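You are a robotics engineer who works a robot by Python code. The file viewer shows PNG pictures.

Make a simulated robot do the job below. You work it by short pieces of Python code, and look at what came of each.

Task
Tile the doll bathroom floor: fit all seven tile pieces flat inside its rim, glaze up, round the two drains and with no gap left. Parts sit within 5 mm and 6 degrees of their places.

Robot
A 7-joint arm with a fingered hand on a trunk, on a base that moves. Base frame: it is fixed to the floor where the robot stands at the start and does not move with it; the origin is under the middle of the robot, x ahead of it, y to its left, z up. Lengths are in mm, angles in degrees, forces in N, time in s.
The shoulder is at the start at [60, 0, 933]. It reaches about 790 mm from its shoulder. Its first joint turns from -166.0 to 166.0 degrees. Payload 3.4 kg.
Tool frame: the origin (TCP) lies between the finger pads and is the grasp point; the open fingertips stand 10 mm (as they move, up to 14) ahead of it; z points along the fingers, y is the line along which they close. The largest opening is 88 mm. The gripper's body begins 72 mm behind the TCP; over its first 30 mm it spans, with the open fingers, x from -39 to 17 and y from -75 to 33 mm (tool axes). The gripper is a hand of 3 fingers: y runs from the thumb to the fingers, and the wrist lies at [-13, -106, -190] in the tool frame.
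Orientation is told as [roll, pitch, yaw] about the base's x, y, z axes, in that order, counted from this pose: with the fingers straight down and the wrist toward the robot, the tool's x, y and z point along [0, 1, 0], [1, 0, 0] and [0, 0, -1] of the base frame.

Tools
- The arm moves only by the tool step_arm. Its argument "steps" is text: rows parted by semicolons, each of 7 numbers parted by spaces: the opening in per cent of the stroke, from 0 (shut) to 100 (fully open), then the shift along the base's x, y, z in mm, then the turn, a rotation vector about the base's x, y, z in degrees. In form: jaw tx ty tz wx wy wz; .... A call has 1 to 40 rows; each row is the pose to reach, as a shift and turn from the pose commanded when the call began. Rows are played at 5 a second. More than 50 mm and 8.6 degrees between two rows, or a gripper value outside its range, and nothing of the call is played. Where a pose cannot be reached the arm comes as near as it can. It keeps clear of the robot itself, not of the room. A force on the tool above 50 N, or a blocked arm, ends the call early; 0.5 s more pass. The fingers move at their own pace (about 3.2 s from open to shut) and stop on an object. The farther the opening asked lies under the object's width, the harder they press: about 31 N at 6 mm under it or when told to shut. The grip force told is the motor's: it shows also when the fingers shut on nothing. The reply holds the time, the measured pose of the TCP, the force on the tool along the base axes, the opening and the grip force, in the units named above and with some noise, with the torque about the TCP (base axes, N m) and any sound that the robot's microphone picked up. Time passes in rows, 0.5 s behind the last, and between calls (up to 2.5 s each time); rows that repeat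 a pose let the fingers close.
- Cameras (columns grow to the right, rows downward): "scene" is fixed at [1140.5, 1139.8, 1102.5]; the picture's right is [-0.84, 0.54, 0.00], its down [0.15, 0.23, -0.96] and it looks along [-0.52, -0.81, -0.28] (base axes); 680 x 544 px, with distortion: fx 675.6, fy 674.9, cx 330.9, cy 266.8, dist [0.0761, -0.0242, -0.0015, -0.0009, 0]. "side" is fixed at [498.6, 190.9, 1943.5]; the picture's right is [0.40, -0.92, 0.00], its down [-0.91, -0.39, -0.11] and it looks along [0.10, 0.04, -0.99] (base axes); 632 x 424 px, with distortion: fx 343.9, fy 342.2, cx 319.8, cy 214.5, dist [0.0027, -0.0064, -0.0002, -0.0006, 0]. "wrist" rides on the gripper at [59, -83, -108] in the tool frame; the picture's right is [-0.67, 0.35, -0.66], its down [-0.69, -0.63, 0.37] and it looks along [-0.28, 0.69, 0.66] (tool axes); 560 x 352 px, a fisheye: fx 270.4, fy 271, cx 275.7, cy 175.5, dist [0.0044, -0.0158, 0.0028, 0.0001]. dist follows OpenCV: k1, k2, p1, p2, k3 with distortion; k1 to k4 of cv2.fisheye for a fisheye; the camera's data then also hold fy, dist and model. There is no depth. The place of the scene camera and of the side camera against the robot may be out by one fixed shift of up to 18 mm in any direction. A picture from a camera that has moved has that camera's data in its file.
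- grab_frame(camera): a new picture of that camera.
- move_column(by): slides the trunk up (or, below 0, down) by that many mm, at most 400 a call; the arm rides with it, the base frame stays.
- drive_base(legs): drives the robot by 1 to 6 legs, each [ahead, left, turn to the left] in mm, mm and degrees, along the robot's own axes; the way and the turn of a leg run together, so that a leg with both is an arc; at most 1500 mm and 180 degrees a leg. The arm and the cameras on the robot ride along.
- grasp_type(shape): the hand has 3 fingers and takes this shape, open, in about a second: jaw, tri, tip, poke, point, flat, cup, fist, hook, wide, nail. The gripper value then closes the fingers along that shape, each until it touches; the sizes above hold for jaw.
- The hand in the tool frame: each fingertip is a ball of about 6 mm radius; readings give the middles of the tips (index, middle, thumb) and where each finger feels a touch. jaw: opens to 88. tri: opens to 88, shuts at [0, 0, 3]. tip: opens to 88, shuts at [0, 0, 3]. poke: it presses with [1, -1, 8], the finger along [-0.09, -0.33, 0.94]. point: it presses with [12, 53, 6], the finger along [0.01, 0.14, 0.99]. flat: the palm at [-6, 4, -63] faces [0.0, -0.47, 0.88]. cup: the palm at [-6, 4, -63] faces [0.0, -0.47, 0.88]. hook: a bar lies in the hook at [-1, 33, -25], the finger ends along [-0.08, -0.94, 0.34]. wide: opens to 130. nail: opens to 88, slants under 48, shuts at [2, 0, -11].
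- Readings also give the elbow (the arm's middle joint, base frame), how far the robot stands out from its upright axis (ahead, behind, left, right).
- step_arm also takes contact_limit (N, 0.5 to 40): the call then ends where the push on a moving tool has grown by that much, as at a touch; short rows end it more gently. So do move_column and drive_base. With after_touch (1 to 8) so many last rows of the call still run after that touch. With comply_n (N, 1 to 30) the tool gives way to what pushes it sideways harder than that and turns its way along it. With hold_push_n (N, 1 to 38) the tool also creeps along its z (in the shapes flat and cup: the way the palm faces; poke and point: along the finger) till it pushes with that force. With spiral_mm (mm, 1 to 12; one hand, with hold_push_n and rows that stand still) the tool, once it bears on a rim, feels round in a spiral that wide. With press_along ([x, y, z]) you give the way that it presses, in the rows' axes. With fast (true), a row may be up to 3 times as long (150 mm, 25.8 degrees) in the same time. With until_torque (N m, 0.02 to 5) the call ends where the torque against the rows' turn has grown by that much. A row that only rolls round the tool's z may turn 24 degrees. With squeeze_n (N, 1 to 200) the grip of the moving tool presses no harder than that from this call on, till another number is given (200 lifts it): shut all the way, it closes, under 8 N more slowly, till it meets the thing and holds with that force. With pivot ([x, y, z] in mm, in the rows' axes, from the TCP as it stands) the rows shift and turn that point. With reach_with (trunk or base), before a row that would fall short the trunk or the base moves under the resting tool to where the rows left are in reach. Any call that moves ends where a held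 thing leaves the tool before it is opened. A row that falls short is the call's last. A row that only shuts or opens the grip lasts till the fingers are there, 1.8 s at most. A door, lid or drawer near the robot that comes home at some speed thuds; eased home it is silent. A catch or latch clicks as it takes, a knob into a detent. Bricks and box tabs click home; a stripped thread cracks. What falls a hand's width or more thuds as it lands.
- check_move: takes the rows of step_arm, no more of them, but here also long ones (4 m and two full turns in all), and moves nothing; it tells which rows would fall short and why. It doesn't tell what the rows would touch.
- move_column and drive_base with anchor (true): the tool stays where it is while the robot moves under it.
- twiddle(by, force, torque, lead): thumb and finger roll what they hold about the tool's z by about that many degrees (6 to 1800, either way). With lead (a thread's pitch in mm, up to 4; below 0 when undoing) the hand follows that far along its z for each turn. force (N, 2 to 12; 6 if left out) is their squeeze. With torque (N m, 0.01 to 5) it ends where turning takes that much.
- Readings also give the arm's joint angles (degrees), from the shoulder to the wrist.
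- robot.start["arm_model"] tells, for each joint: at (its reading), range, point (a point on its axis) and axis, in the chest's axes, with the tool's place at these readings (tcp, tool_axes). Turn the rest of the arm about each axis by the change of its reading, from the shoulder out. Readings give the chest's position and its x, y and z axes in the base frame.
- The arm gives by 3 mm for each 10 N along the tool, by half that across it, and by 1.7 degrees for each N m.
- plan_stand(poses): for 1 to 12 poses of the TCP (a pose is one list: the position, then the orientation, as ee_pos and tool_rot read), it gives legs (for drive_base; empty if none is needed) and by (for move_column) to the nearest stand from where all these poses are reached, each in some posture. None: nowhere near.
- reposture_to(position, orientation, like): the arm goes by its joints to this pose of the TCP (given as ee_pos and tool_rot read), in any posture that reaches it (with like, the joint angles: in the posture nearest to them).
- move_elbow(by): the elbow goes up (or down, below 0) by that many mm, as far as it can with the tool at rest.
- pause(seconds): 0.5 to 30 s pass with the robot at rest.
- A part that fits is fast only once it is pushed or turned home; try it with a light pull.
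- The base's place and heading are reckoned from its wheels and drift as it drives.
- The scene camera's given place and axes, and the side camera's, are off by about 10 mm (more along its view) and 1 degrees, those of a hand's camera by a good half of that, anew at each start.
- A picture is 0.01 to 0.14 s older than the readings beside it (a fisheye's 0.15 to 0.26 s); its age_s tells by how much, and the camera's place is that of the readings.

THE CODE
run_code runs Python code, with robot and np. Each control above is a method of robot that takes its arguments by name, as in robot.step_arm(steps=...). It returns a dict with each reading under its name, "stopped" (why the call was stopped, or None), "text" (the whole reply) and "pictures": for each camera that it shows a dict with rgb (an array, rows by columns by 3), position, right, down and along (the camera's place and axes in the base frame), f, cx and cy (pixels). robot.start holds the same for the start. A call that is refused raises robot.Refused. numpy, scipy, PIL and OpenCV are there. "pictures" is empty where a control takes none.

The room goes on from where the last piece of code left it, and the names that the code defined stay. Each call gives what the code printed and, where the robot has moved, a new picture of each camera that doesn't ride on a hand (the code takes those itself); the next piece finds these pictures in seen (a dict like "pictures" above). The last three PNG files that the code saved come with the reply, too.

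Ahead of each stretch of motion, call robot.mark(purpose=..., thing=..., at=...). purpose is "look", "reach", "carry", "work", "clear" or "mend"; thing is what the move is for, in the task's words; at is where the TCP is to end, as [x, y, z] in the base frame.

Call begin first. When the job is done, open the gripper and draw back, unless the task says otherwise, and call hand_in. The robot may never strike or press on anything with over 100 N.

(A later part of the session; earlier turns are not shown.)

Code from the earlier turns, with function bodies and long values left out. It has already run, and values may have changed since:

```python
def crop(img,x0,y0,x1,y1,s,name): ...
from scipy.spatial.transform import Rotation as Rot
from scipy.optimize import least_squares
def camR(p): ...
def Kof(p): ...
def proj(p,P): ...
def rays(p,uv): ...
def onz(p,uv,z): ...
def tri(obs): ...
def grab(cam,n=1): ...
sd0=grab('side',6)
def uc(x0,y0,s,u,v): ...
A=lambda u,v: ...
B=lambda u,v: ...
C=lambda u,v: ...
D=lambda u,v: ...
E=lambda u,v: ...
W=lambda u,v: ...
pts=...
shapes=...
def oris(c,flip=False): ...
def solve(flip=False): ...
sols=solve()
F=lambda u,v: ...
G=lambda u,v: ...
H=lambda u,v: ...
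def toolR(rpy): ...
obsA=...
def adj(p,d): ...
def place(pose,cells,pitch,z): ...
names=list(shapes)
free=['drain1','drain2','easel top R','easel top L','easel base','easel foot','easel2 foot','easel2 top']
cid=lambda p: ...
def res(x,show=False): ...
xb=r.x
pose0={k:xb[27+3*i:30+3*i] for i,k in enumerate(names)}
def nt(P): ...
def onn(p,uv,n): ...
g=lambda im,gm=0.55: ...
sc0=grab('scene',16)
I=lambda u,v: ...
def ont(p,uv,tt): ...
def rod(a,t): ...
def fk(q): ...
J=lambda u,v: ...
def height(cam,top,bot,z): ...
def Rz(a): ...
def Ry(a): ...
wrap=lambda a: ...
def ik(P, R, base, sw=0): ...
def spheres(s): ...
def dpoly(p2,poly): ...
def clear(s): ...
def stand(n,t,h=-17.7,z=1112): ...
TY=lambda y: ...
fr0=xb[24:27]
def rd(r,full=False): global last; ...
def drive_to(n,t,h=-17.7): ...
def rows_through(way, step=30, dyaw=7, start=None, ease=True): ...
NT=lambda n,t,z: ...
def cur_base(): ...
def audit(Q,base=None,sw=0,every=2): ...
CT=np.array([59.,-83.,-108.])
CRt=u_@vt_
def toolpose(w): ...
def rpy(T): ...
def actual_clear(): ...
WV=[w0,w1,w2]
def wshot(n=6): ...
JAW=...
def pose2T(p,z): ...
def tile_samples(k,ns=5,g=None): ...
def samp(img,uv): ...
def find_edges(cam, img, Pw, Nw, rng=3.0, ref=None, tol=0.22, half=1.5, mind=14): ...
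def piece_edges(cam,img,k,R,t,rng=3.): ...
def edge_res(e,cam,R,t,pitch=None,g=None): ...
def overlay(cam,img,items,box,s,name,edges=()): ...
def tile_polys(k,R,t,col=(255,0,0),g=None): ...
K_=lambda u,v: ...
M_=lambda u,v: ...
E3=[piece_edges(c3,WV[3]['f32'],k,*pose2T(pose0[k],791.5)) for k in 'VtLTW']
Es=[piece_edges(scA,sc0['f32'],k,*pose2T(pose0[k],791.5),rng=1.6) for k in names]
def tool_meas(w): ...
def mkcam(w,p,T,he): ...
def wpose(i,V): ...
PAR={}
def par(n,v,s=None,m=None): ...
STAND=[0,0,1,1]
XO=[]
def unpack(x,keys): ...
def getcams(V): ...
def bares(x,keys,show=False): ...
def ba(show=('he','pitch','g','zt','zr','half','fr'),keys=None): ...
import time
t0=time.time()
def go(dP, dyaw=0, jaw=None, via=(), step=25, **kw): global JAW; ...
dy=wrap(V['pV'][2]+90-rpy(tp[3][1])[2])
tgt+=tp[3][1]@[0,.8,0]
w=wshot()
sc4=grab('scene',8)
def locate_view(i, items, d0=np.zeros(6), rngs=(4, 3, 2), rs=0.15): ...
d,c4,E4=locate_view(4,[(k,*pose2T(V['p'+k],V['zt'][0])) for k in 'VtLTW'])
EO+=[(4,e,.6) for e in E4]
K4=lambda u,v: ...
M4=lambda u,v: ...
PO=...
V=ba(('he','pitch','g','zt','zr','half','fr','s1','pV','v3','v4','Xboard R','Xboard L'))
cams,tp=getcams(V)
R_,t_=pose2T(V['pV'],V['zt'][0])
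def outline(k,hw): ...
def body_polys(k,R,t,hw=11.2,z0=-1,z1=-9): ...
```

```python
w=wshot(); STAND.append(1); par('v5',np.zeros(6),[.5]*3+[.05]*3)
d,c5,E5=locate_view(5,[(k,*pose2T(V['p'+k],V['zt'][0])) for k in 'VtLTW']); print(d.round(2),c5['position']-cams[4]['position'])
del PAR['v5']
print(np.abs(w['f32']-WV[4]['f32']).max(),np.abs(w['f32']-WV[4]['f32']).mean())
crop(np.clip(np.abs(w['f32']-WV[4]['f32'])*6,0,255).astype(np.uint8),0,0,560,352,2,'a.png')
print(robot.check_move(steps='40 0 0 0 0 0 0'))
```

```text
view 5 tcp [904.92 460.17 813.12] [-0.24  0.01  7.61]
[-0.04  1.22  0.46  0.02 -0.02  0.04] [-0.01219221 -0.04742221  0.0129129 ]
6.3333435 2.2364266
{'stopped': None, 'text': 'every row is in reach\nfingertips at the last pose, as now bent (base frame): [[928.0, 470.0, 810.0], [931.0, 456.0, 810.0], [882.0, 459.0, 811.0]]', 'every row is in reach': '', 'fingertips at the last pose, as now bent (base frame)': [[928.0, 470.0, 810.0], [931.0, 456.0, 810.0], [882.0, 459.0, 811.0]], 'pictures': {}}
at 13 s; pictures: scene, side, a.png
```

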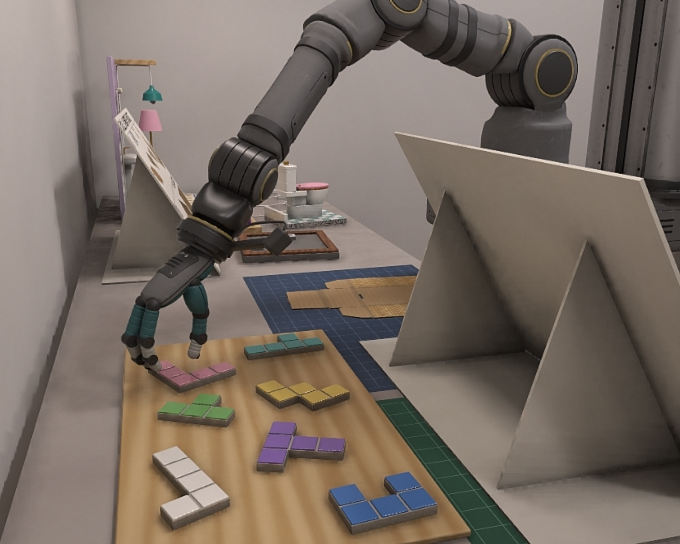

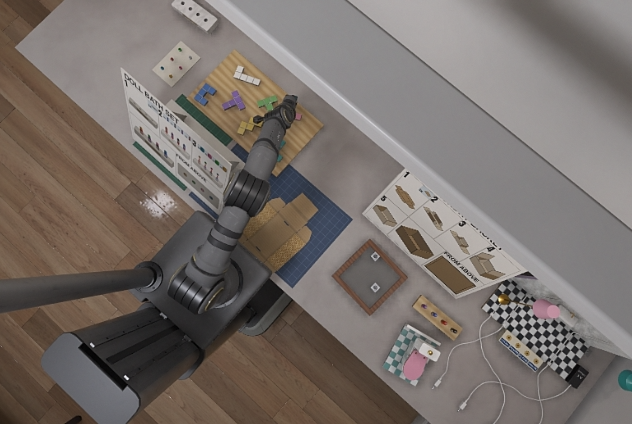

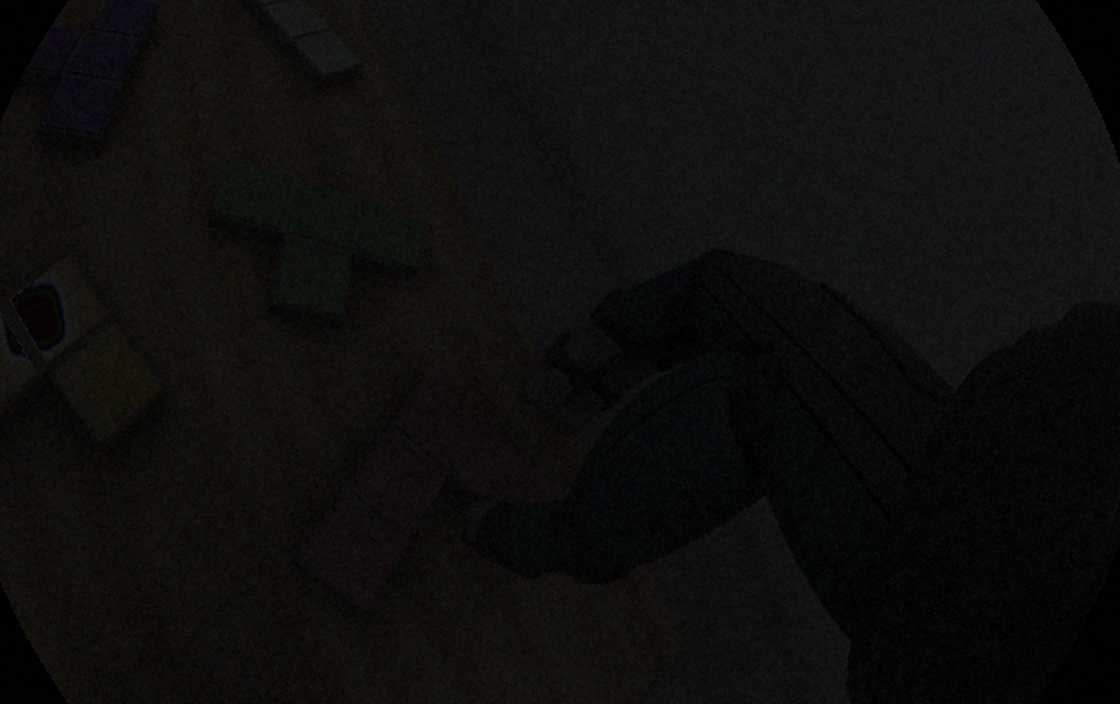

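```python
def go(dP,dyaw=0,jaw=None,via=(),step=25,hold=1,tilt=(0,0),**kw):
    global JAW
    jaw=JAW if jaw is None else jaw
    _,Q=rows_through(list(via)+[list(dP)+[dyaw,jaw]],step=step,start=[0,0,0,0,JAW])
    fr_=np.r_[np.arange(1,len(Q)+1)/len(Q),np.ones(hold)]; Q=np.vstack([Q]+[Q[-1]]*hold); rows=[]
    for q,f in zip(Q,fr_):
        rv=(Rot.from_rotvec(np.radians([tilt[0]*f,tilt[1]*f,0]))*Rot.from_rotvec([0,0,np.radians(q[3])])).as_rotvec(degrees=True) if any(tilt) else [0,0,q[3]]
        rows.append(f"{q[4]:.1f} {q[0]:.2f} {q[1]:.2f} {q[2]:.2f} {rv[0]:.2f} {rv[1]:.2f} {rv[2]:.2f}")
    r=rd(robot.step_arm(steps='; '.join(rows),**kw)); JAW=jaw; return r
HE=V['he'].copy(); BOARD={k:pose2T(V['p'+k],V['zt'][0]) for k in names}
OFF=[np.zeros(3),0.]   # world = reading + offset (near the hand)
def setoff(w,p,T): pm,Tm=tool_meas(w); OFF[0]=p-pm; OFF[1]=wrap(rpy(T)[2]-rpy(Tm)[2])
setoff(WV[4],*tp[4])
def locate(w,items,d0=np.zeros(6),rngs=(4,3,2),rs=.1):
    p,T=tool_meas(w); p=p+OFF[0]*[1,1,0]; T=Rz(OFF[1])@T; d=np.array(d0,float)
    tool=lambda d:(p+d[:3],Rot.from_rotvec(np.radians(d[3:])).as_matrix()@T); cam=lambda d:mkcam(w,*tool(d),HE)
    for rng in rngs:
        Ed=[(piece_edges(cam(d),w['f32'],k,R,t,rng),R,t) for k,R,t in items]; Ed=[e for e in Ed if e[0]]
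        r=least_squares(lambda d:np.concatenate([edge_res(e,cam(d),R,t)/.5 for e,R,t in Ed]+[d[3:5]/rs]),d,loss='soft_l1'); d=r.x
    print('located',d.round(2),[(e['k'],len(e['uv'])) for e,_,_ in Ed],'res',np.median(np.abs(r.fun)*.5).round(2))
    w['tool']=tool(d); w['cam']=cam(d); w['E']=[e[0] for e in Ed]; setoff(w,*tool(d)); return tool(d)
def tips_in(w,R,t): p,T=w['tool']; return ((p+np.array(w['reading']['fingertips'])@T.T-t)@R).round(2)
R_,t_=BOARD['V']
go(R_@[0.3,1.5,-18.2],0,36,step=8,hold=1,contact_limit=4)
w=wshot(); locate(w,[(k,*BOARD[k]) for k in 'VtLTW']); print(w['tool'][0],tips_in(w,R_,t_)); s_=grab('scene',8)
crop(w['rgb'],130,110,360,305,6,'a.png'); crop(s_['rgb'],110,310,250,400,9,'b.png')
```

```text
{'stopped': None, 'clock': 14.4, 'ee_pos': [906.5, 461.7, 795.4], 'tool_rot': [-0.3, -0.2, 7.5], 'contact_force': [0.3, 0.0, 2.7], 'torque': [0.02, -0.03, 0.0], 'grip_width': 32.7, 'grip_force': 0.0, 'fingertips': [[4.4, 20.3, 2.2], [-8.7, 22.0, 3.3], [-0.3, -23.5, 2.2]], 'touch': [[7.3, 23.5, 9.5], [-5.2, 20.6, 10.6], [2.3, -25.3, 10.8]], 'joint angles': [-7.6, 67.7, 19.6, 70.9, -57.6, 10.2, 38.2], 'elbow': [566.1, 384.3, 1182.3], "joints allow a turn about the tool's z of": [70.0, -50.0], 'trunk travel left (down, up)': [-586.0, 4.0], 'robot x, y, heading': [258.5, 433.4, -18.1], 'chest position': [257.2, 436.4, 1111.5]}
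view 6 tcp [906.44 461.19 795.85] [-0.27 -0.26  7.62]
located [ 1.06 -0.62 -0.25  0.03 -0.12 -0.06] [('V', 78), ('t', 80), ('L', 12), ('T', 32), ('W', 28)] res 0.25
[908.22178672 468.41277545 795.37926892] [[ 16.98  20.95  -1.62]
 [ 30.08  22.68  -2.65]
 [ 21.76 -22.84  -1.88]]
at 14 s; pictures: scene, side, a.png, b.png
```

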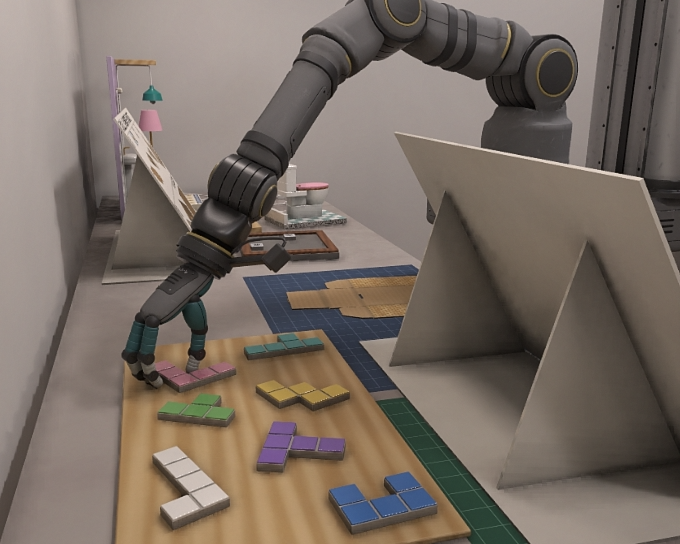

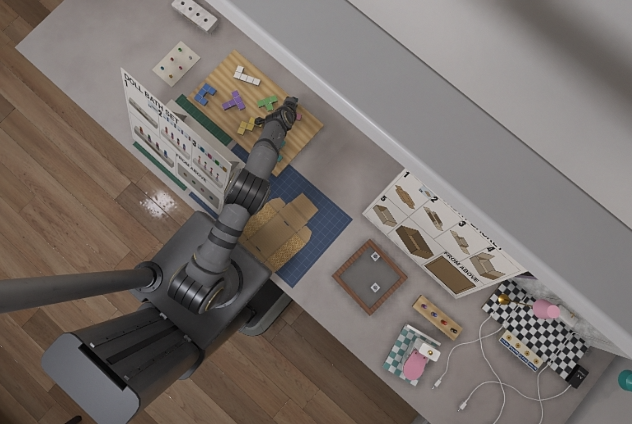

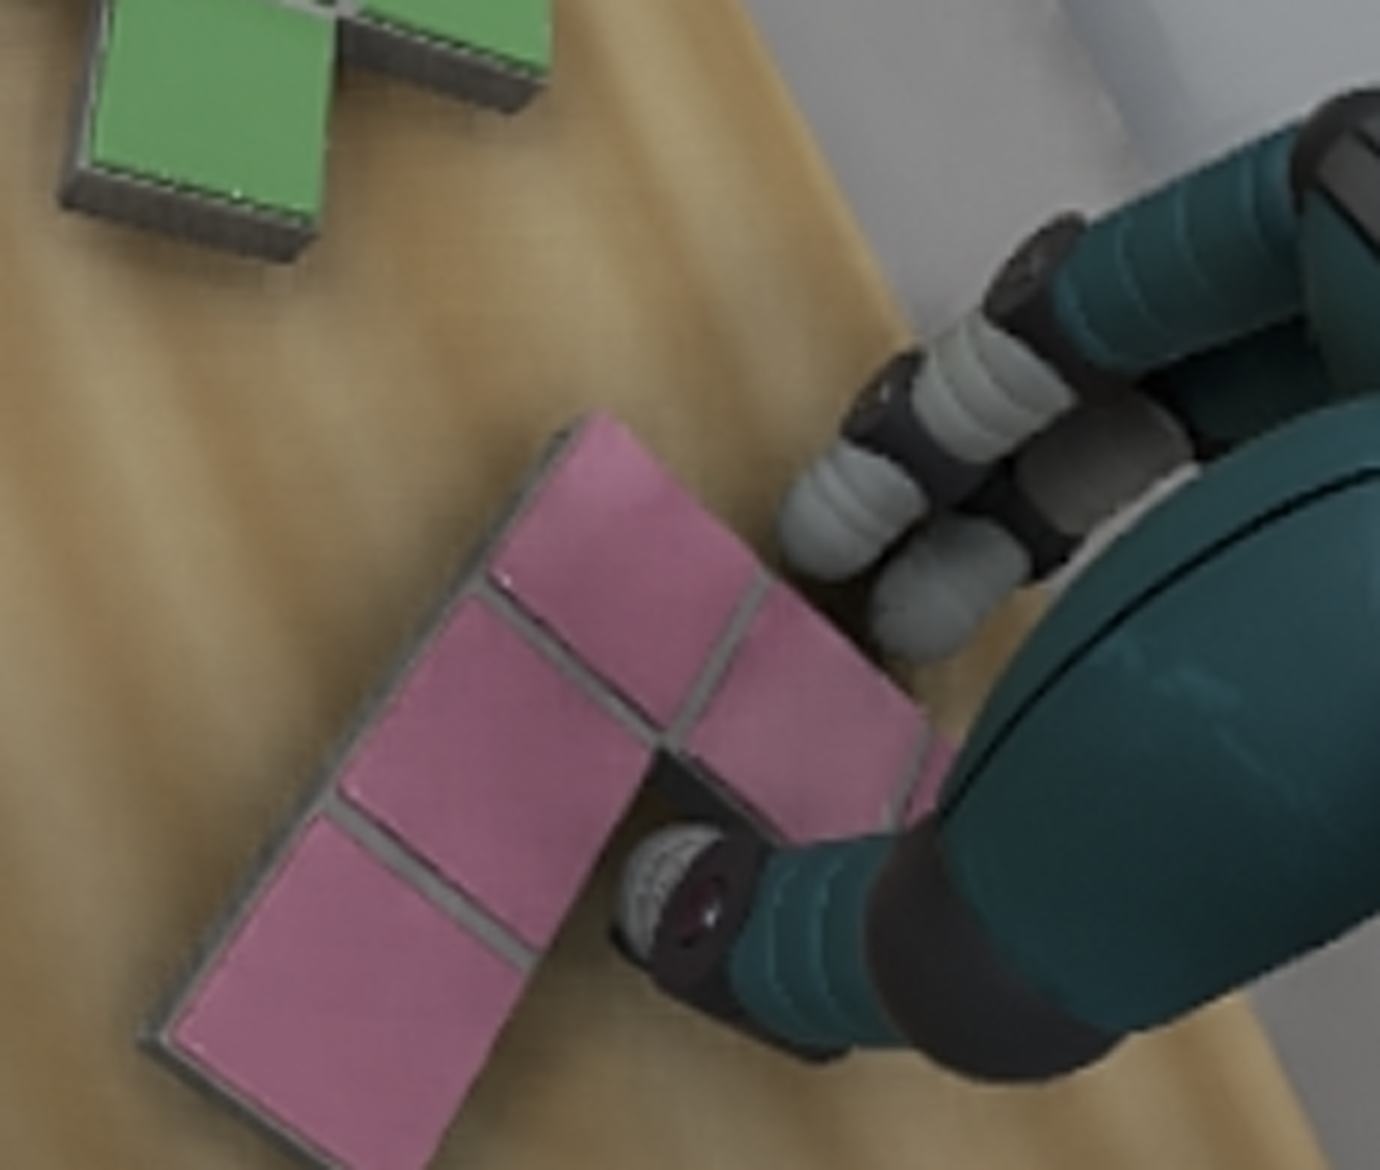

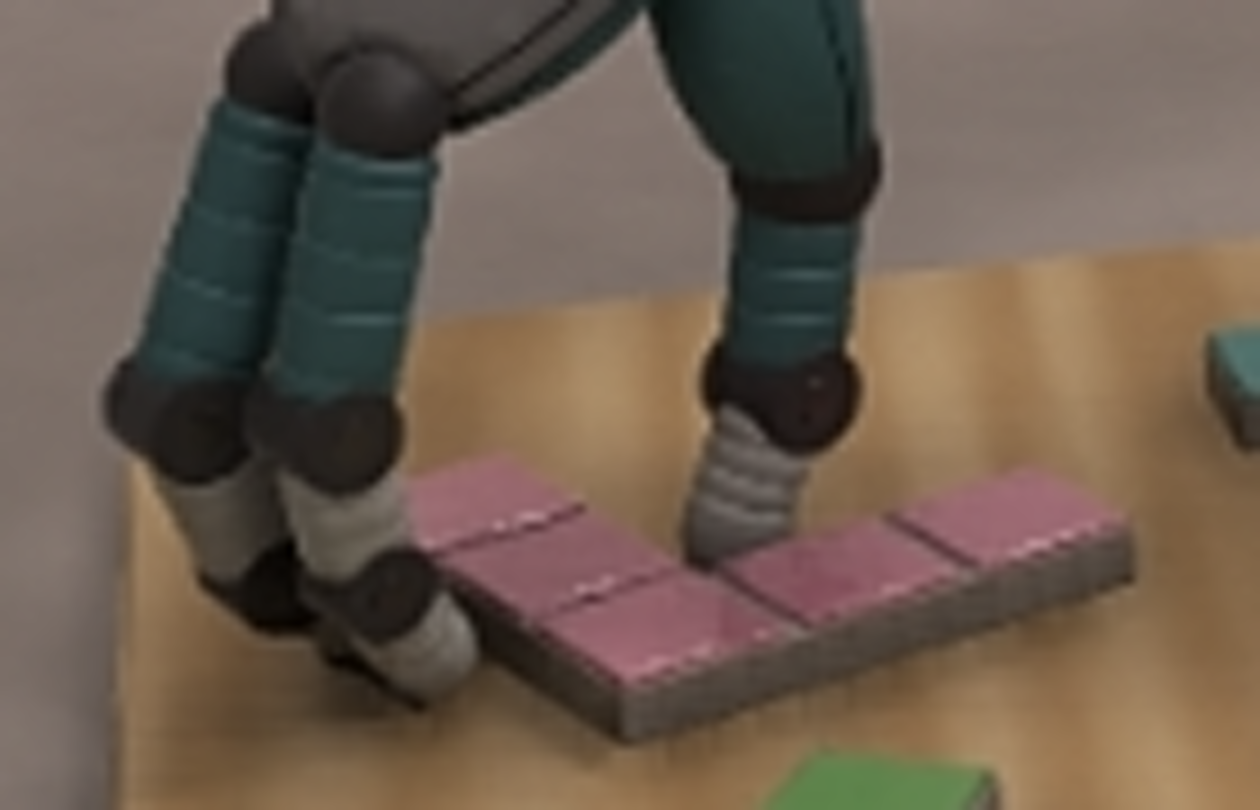

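```python
r=rd(robot.step_arm(steps='33 0 0 1.4 0 0 0; 28 0 0 1.4 0 0 0; 10 0 0 1.4 0 0 0; 10 0 0 1.4 0 0 0; 10 0 0 1.4 0 0 0',squeeze_n=8)); JAW=10
def fit_held(w,k,R,t,rngs=(4,3,2),tilt_s=2.,cam=None):
    cam=cam or w['cam']; c=np.mean([[x*24,-y*24,0] for x,y in shapes[k]],0); d=np.zeros(6)
    def pose(d): Rn=Rot.from_rotvec(np.radians(d[3:])).as_matrix()@R; return Rn,t+R@c+d[:3]-Rn@c
    for rng in rngs:
        e=piece_edges(cam,w['f32'],k,*pose(d),rng)
        r=least_squares(lambda d:np.r_[edge_res(e,cam,*pose(d))/.5,d[3:5]/tilt_s],d,loss='soft_l1'); d=r.x
    print('held',k,'moved',d.round(2),'n',len(e['uv']),'res',np.median(np.abs(r.fun)*.5).round(2),'sd',np.sqrt(np.diag(np.linalg.inv(r.jac.T@r.jac))).round(2))
    w['eh']=e; return pose(d)
w=wshot(); locate(w,[(k,*BOARD[k]) for k in 'tLTW']); Rh,th=fit_held(w,'V',*BOARD['V']); print(w['tool'][0],tips_in(w,Rh,th)); s_=grab('scene',8)
overlay(w['cam'],w['rgb'],tile_polys('V',Rh,th),(130,110,360,315),5,'a.png',[w['eh']]); crop(s_['rgb'],110,310,250,400,9,'b.png')
```

```text
{'stopped': None, 'clock': 15.8, 'ee_pos': [906.3, 461.5, 795.9], 'tool_rot': [-0.3, -0.1, 7.5], 'contact_force': [-0.3, 0.6, 0.3], 'mean force': [-0.01, 0.03, -0.16], 'torque': [0.01, 0.0, 0.01], 'grip_width': 21.9, 'grip_force': 8.0, 'fingertips': [[5.0, 16.6, 3.6], [-8.5, 17.6, 3.7], [0.5, -14.8, 2.0]], 'touch': [[5.9, 12.0, 2.8], [-9.6, 11.3, 3.0], [1.3, -11.1, 1.8]], 'joint angles': [-7.6, 67.5, 19.7, 71.1, -57.6, 10.4, 38.1], 'elbow': [565.5, 383.4, 1181.9], "joints allow a turn about the tool's z of": [70.0, -50.0], 'trunk travel left (down, up)': [-586.0, 4.0], 'robot x, y, heading': [258.5, 433.4, -18.1], 'chest position': [257.5, 436.4, 1111.4]}
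view 7 tcp [906.48 460.24 796.02] [-0.24 -0.12  7.52]
located [-0.12  0.45 -0.22 -0.02 -0.14  0.09] [('t', 80), ('L', 12), ('T', 32), ('W', 28)] res 0.25
held V moved [ 0.88  0.1   0.56 -0.53  0.73  1.49] n 74 res 0.26 sd [0.25 0.12 0.4  0.53 0.4  0.18]
[908.02319585 468.29025074 795.74250891] [[ 17.23  16.12  -2.88]
 [ 30.75  16.8   -2.99]
 [ 20.99 -15.4   -1.85]]
at 16 s; pictures: scene, side, a.png, b.png
```

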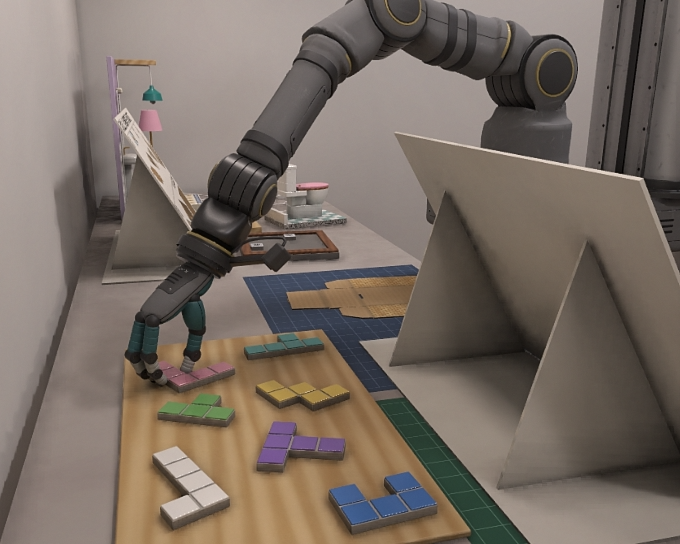

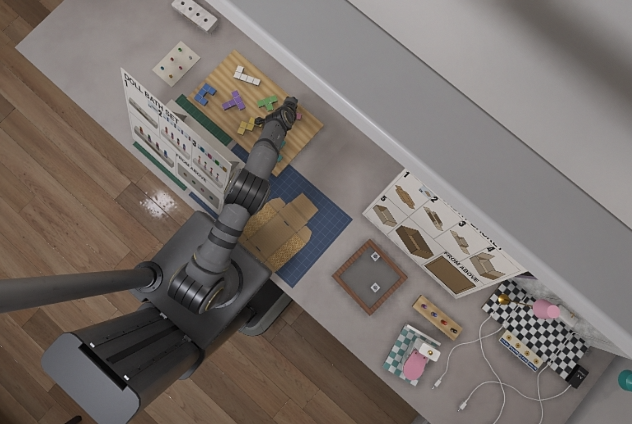

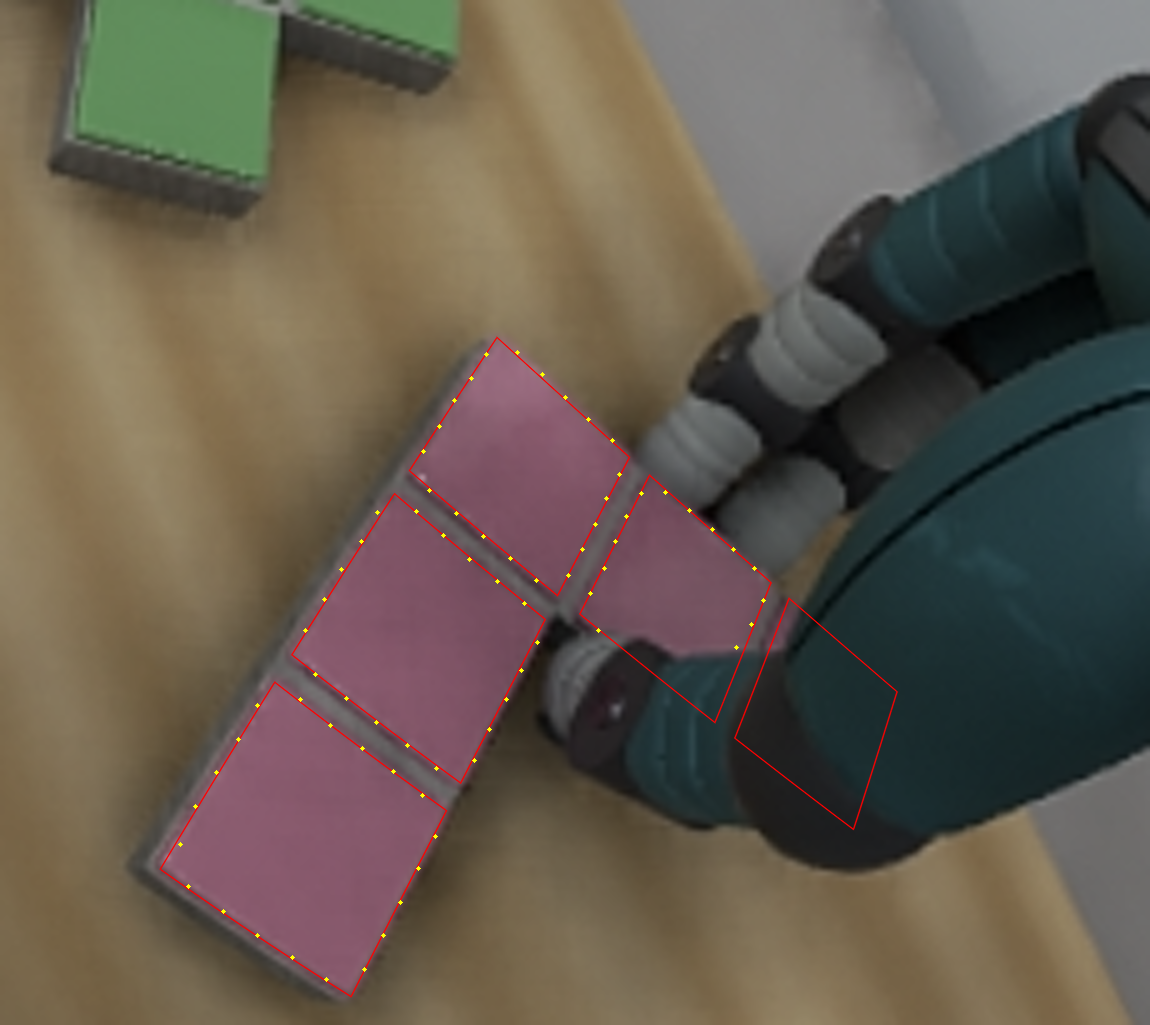

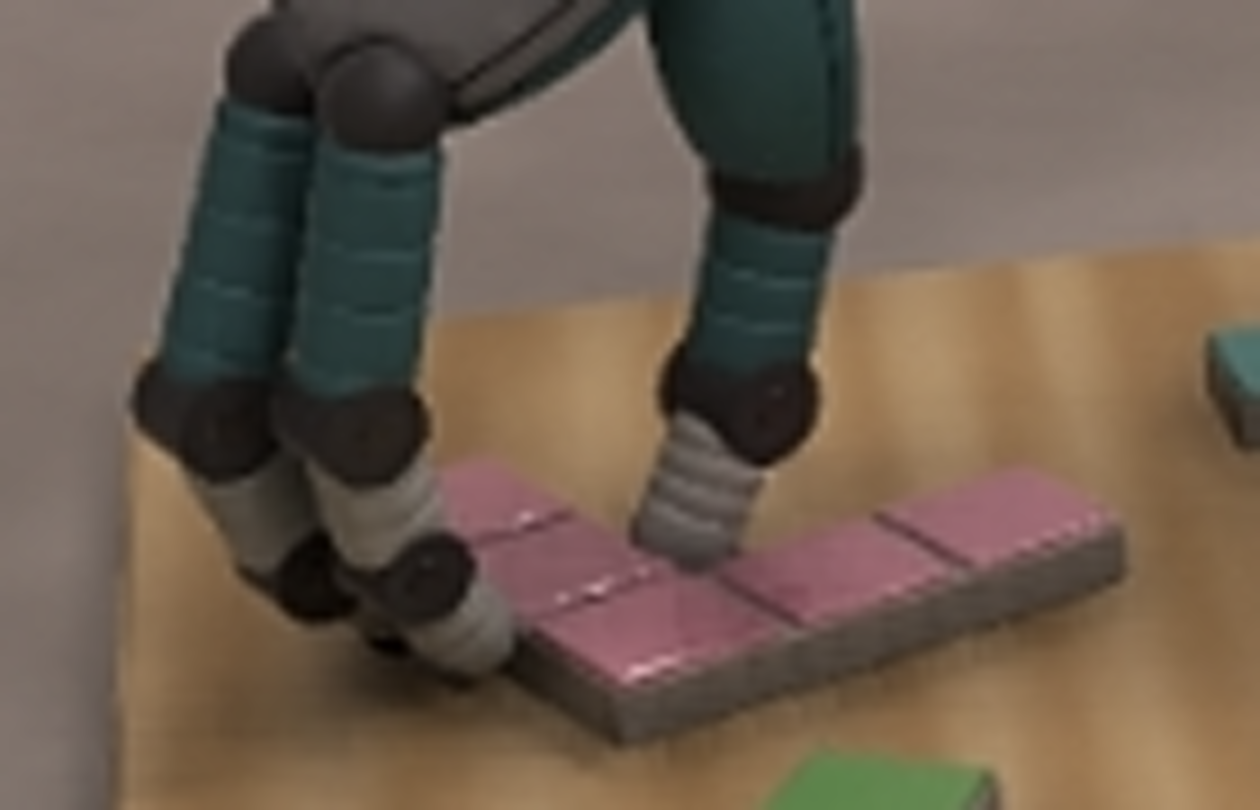

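```python
def inhand(w,R,t): p,T=w['tool']; return T.T@R,T.T@(t-p)
HELD=inhand(w,Rh,th)
FR=V['fr'].copy(); ZR=V['zr'][0]
def cellw(c,r,z): return np.r_[FR[:2],z]+Rz(FR[2])@[(c-2.5)*24,-(r-2.5)*24,0]
TARGET={'Y':((0,3),90),'t':((3,1),180),'T':((3,0),0),'L':((5,4),90),'U':((2,5),180),'V':((3,5),90),'W':((3,2),-90)}
ZT=804.
def target(k): (c,r),a=TARGET[k]; return Rz(FR[2]+a),cellw(c,r,ZT)
for k in names:
    R,t=target(k); cs={tuple(np.round((Rz(FR[2]).T@(t+R@[x*24,-y*24,0]-cellw(0,0,ZT)))[:2]/24*[1,-1]).astype(int)) for x,y in shapes[k]}; assert cs==sols[0][k],k
def tool_for(R,t,held):
    T=R@held[0].T; return t-T@held[1],T
pT,TT=tool_for(*target('V'),HELD); print(pT,nt(pT),rpy(TT))
for tb in (350,400,450,495):
    s=ik(pT,TY(rpy(TT)[2]),stand(113,tb)); print(tb,None if s is None else (s['D'],s['q'].round(),clear(s)))
robot.mark(purpose='carry',thing='pink tile piece',at=[float(v) for v in pT])
go(NT(-25,-25,70),0,via=[[0,0,25,0,10]],step=14,hold=0)
def held_only(w,k,**kw):
    global HELD
    p,T=tool_meas(w); p=p+OFF[0]*[1,1,0]; T=Rz(OFF[1])@T; w['tool']=(p,T); w['cam']=mkcam(w,p,T,HE)
    Rh,th=fit_held(w,k,T@HELD[0],p+T@HELD[1],**kw); HELD=inhand(w,Rh,th)
    print('in hand',HELD[1].round(2),'piece rpy',Rot.from_matrix(Rh).as_euler('xyz',degrees=True).round(2)); return Rh,th
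w=wshot(); Rh,th=held_only(w,'V'); print(tips_in(w,Rh,th)); s_=grab('scene',8)
overlay(w['cam'],w['rgb'],tile_polys('V',Rh,th),(130,110,360,315),5,'a.png',[w['eh']]); crop(s_['rgb'],130,270,270,360,9,'b.png')
```

```text
[459.39179705   7.52082634 804.41269316] [[435.4 146.8 804.4]] [ 0.1330434  -1.02854083 65.73427651]
350 (np.float64(421.91673153224906), array([  50.,   51.,    0.,  100.,   30.,   60., -156.]), (95, 'toilet', 23))
400 (np.float64(459.7851692054904), array([  54.,   57.,    0.,   88.,   26.,   67., -155.]), (95, 'toilet', 23))
450 (np.float64(499.7910316280063), array([  57.,   64.,    0.,   73.,   23.,   75., -153.]), (95, 'toilet', 23))
495 (np.float64(537.2298217921318), array([  60.,   72.,   -0.,   56.,   21.,   84., -152.]), (95, 'toilet', 23))
{'stopped': None, 'clock': 18.0, 'ee_pos': [875.6, 446.2, 866.8], 'tool_rot': [0.0, 0.1, 7.5], 'contact_force': [0.9, -0.6, -0.4], 'torque': [0.02, -0.03, -0.01], 'grip_width': 21.0, 'grip_force': 7.9, 'fingertips': [[5.0, 16.6, 3.6], [-8.4, 16.2, 3.0], [1.5, -15.6, 1.7]], 'touch': [[5.2, 12.2, 2.2], [-9.4, 12.2, 4.0], [0.6, -11.0, 1.4]], 'joint angles': [-0.6, 51.9, 24.0, 87.1, -54.7, 11.6, 35.5], 'elbow': [529.6, 363.2, 1245.7], "joints allow a turn about the tool's z of": [100.0, -70.0], 'trunk travel left (down, up)': [-586.0, 4.0], 'robot x, y, heading': [258.5, 433.4, -18.1], 'chest position': [257.4, 436.3, 1111.4]}
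view 8 tcp [876.99 444.03 866.23] [-0.06  0.16  7.59]
held V moved [-0.73  0.54 -0.25 -1.41  0.63 -0.82] n 73 res 0.31 sd [0.26 0.13 0.42 0.57 0.44 0.18]
in hand [22.27 -0.32  1.25] piece rpy [ -2.01  -1.43 -81.41]
[[ 17.36  16.84  -2.23]
 [ 30.77  16.3   -1.97]
 [ 20.6  -15.44  -1.46]]
at 18 s; pictures: scene, side, a.png, b.png
```

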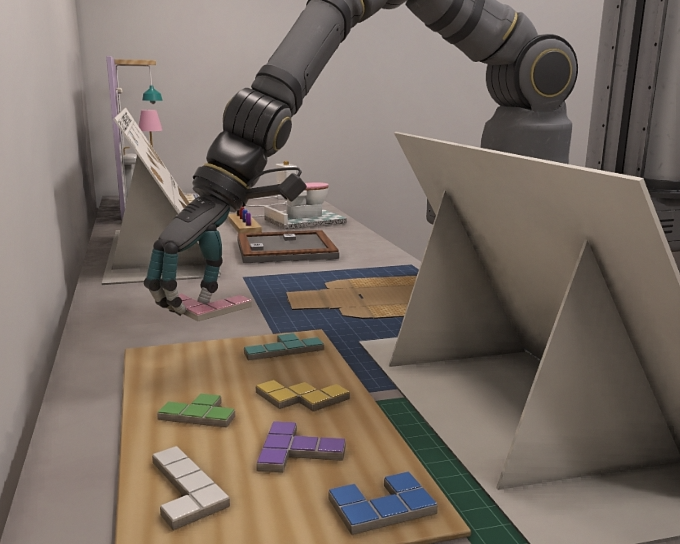

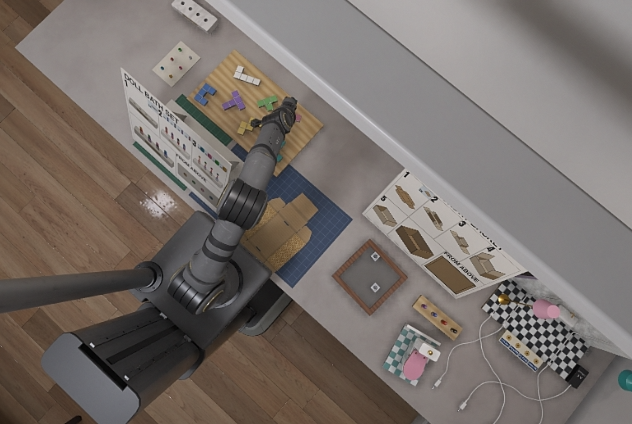

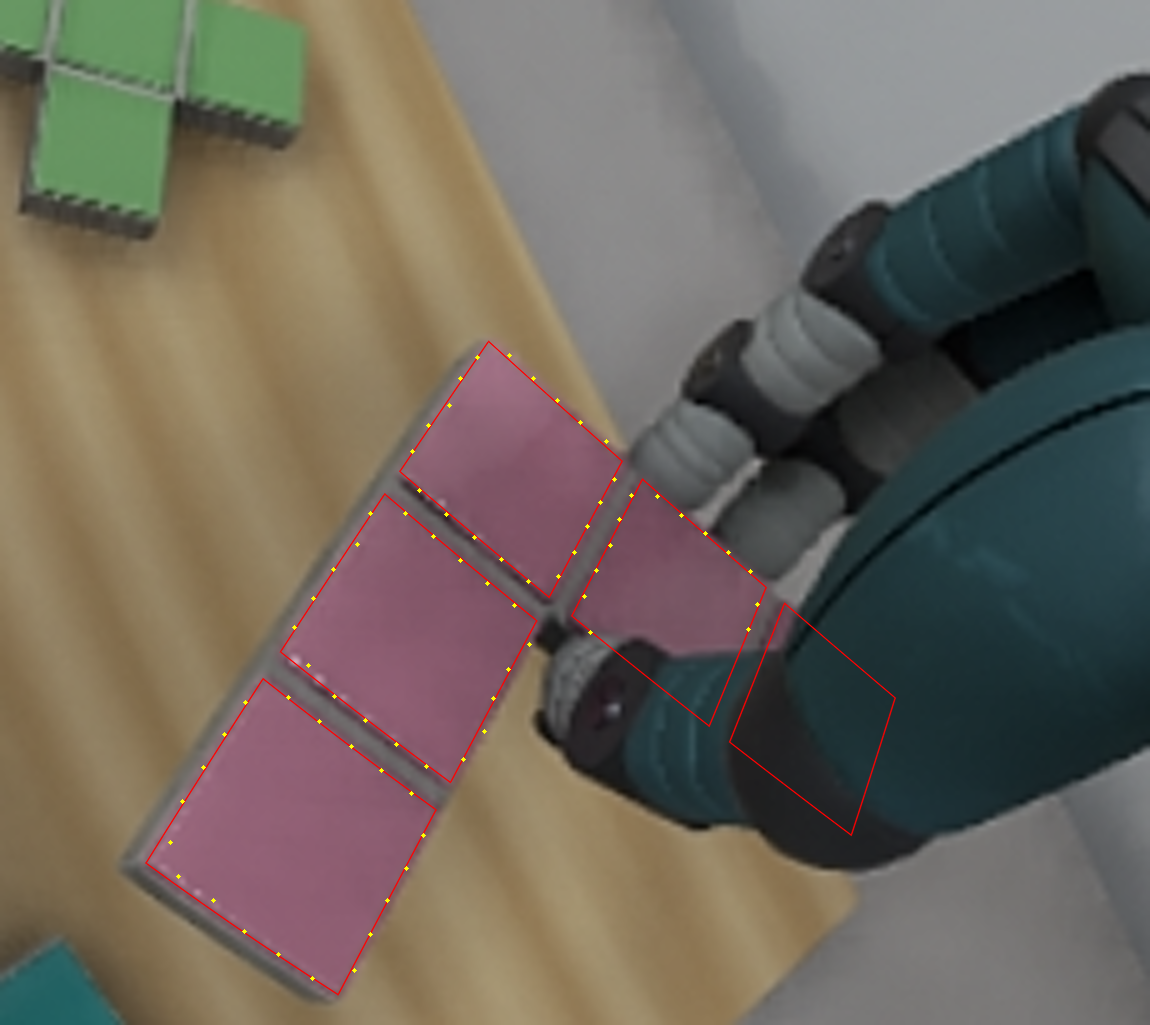

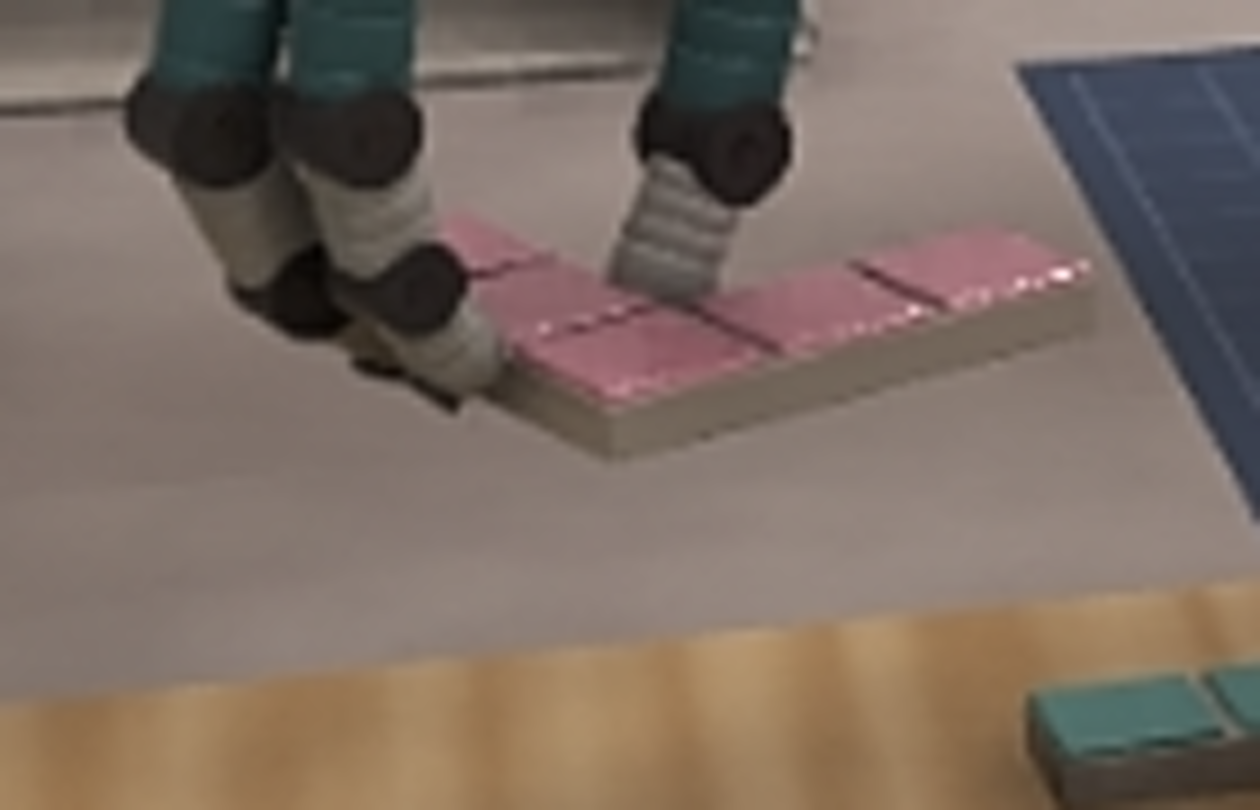

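```python
def here(): p,T=WV[-1]['tool']; return p,rpy(T)[2]
def travel(way,step=35,hold=1,minclear=25,sws=(-25,0,25),start=None,run=True):
    # way: absolute world (x,y,z,yaw,jaw)
    p,y=start or here(); rel=[list(np.array(q[:3])-p)+[q[3]-y,q[4]] for q in way]
    st,Q=rows_through(way,step=step,start=list(p)+[y,JAW]); b=np.array(cur_base())+[OFF[0][0],OFF[0][1],0,0]
    ss=[ik(q[:3],TY(q[3]),b,sw) for q in Q for sw in sws]; assert all(ss),'out of reach'
    m=min(clear(s) for s in ss); c=robot.check_move(steps=st); print('clear',m,'rows',len(Q),'maxD',round(max(s['D'] for s in ss)),c['text'].split('\n')[0])
    assert m[0]>=minclear and 'every row is in reach' in c,c['text']
    if run:
        go(rel[-1][:3],rel[-1][3],rel[-1][4],via=rel[:-1],step=step,hold=hold); print(actual_clear())
pT,TT=tool_for(*target('V'),HELD); yT=rpy(TT)[2]
travel([NT(590,450,880)+[25,10],list(pT+NT(8,20,60))+[yT-2,10],list(pT+[0,0,45])+[yT,10]])
w=wshot(); Rh,th=held_only(w,'V')
def sq(h,z,c=(2.5,2.5)): return cellw(c[0],c[1],z)+np.array([[-1,-1,0],[1,-1,0],[1,1,0],[-1,1,0]])*h@Rz(FR[2]).T
HI,HO,HD,ZD=72.8,88.,11.,803.
def frame_polys(): return [(sq(HO,ZR),(0,255,0)),(sq(HI,ZR),(0,255,0)),(sq(HD,ZD,(1,0)),(0,255,255)),(sq(HD,ZD,(4,3)),(0,255,255))]
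overlay(w['cam'],w['rgb'],tile_polys('V',Rh,th)+frame_polys(),(60,60,460,352),3.5,'a.png',[w['eh']]); crop(w['rgb'],60,60,460,352,3.5,'b.png')
s_=grab('scene',8); w['scene']=s_; crop(s_['rgb'],220,180,360,280,9,'c.png')
```

```text
clear (73, 'easel', 17) rows 20 maxD 535 every row is in reach
{'stopped': None, 'clock': 23.7, 'ee_pos': [457.4, 0.7, 850.3], 'tool_rot': [-0.1, 0.0, 66.0], 'contact_force': [0.0, 0.1, -1.1], 'torque': [0.01, 0.0, -0.02], 'grip_width': 20.5, 'grip_force': 8.4, 'fingertips': [[5.6, 15.2, 2.7], [-8.4, 16.2, 3.0], [-0.3, -15.4, 1.9]], 'touch': [[4.7, 12.0, 2.8], [-10.0, 12.2, 3.0], [0.1, -10.8, 1.8]], 'joint angles': [90.4, 90.3, 75.3, 57.7, -49.7, 95.5, -119.6], 'elbow': [265.8, 158.5, 1101.1], "joints allow a turn about the tool's z of": [330.0, -60.0], 'trunk travel left (down, up)': [-586.0, 4.0], 'robot x, y, heading': [258.5, 433.4, -18.1], 'chest position': [256.6, 434.1, 1111.0]}
((107, 'bottles', 28), np.float64(77.6), 534)
view 9 tcp [457.77  -1.06 848.58] [-1.400e-01 -2.000e-02  6.605e+01]
held V moved [ 0.83 -0.35 -0.61  1.77  0.73  1.35] n 69 res 0.17 sd [0.23 0.16 0.4  0.44 0.5  0.17]
in hand [21.71 -0.64  1.18] piece rpy [ -0.5   -0.18 -21.61]
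at 24 s; pictures: scene, side, a.png, b.png, c.png
```

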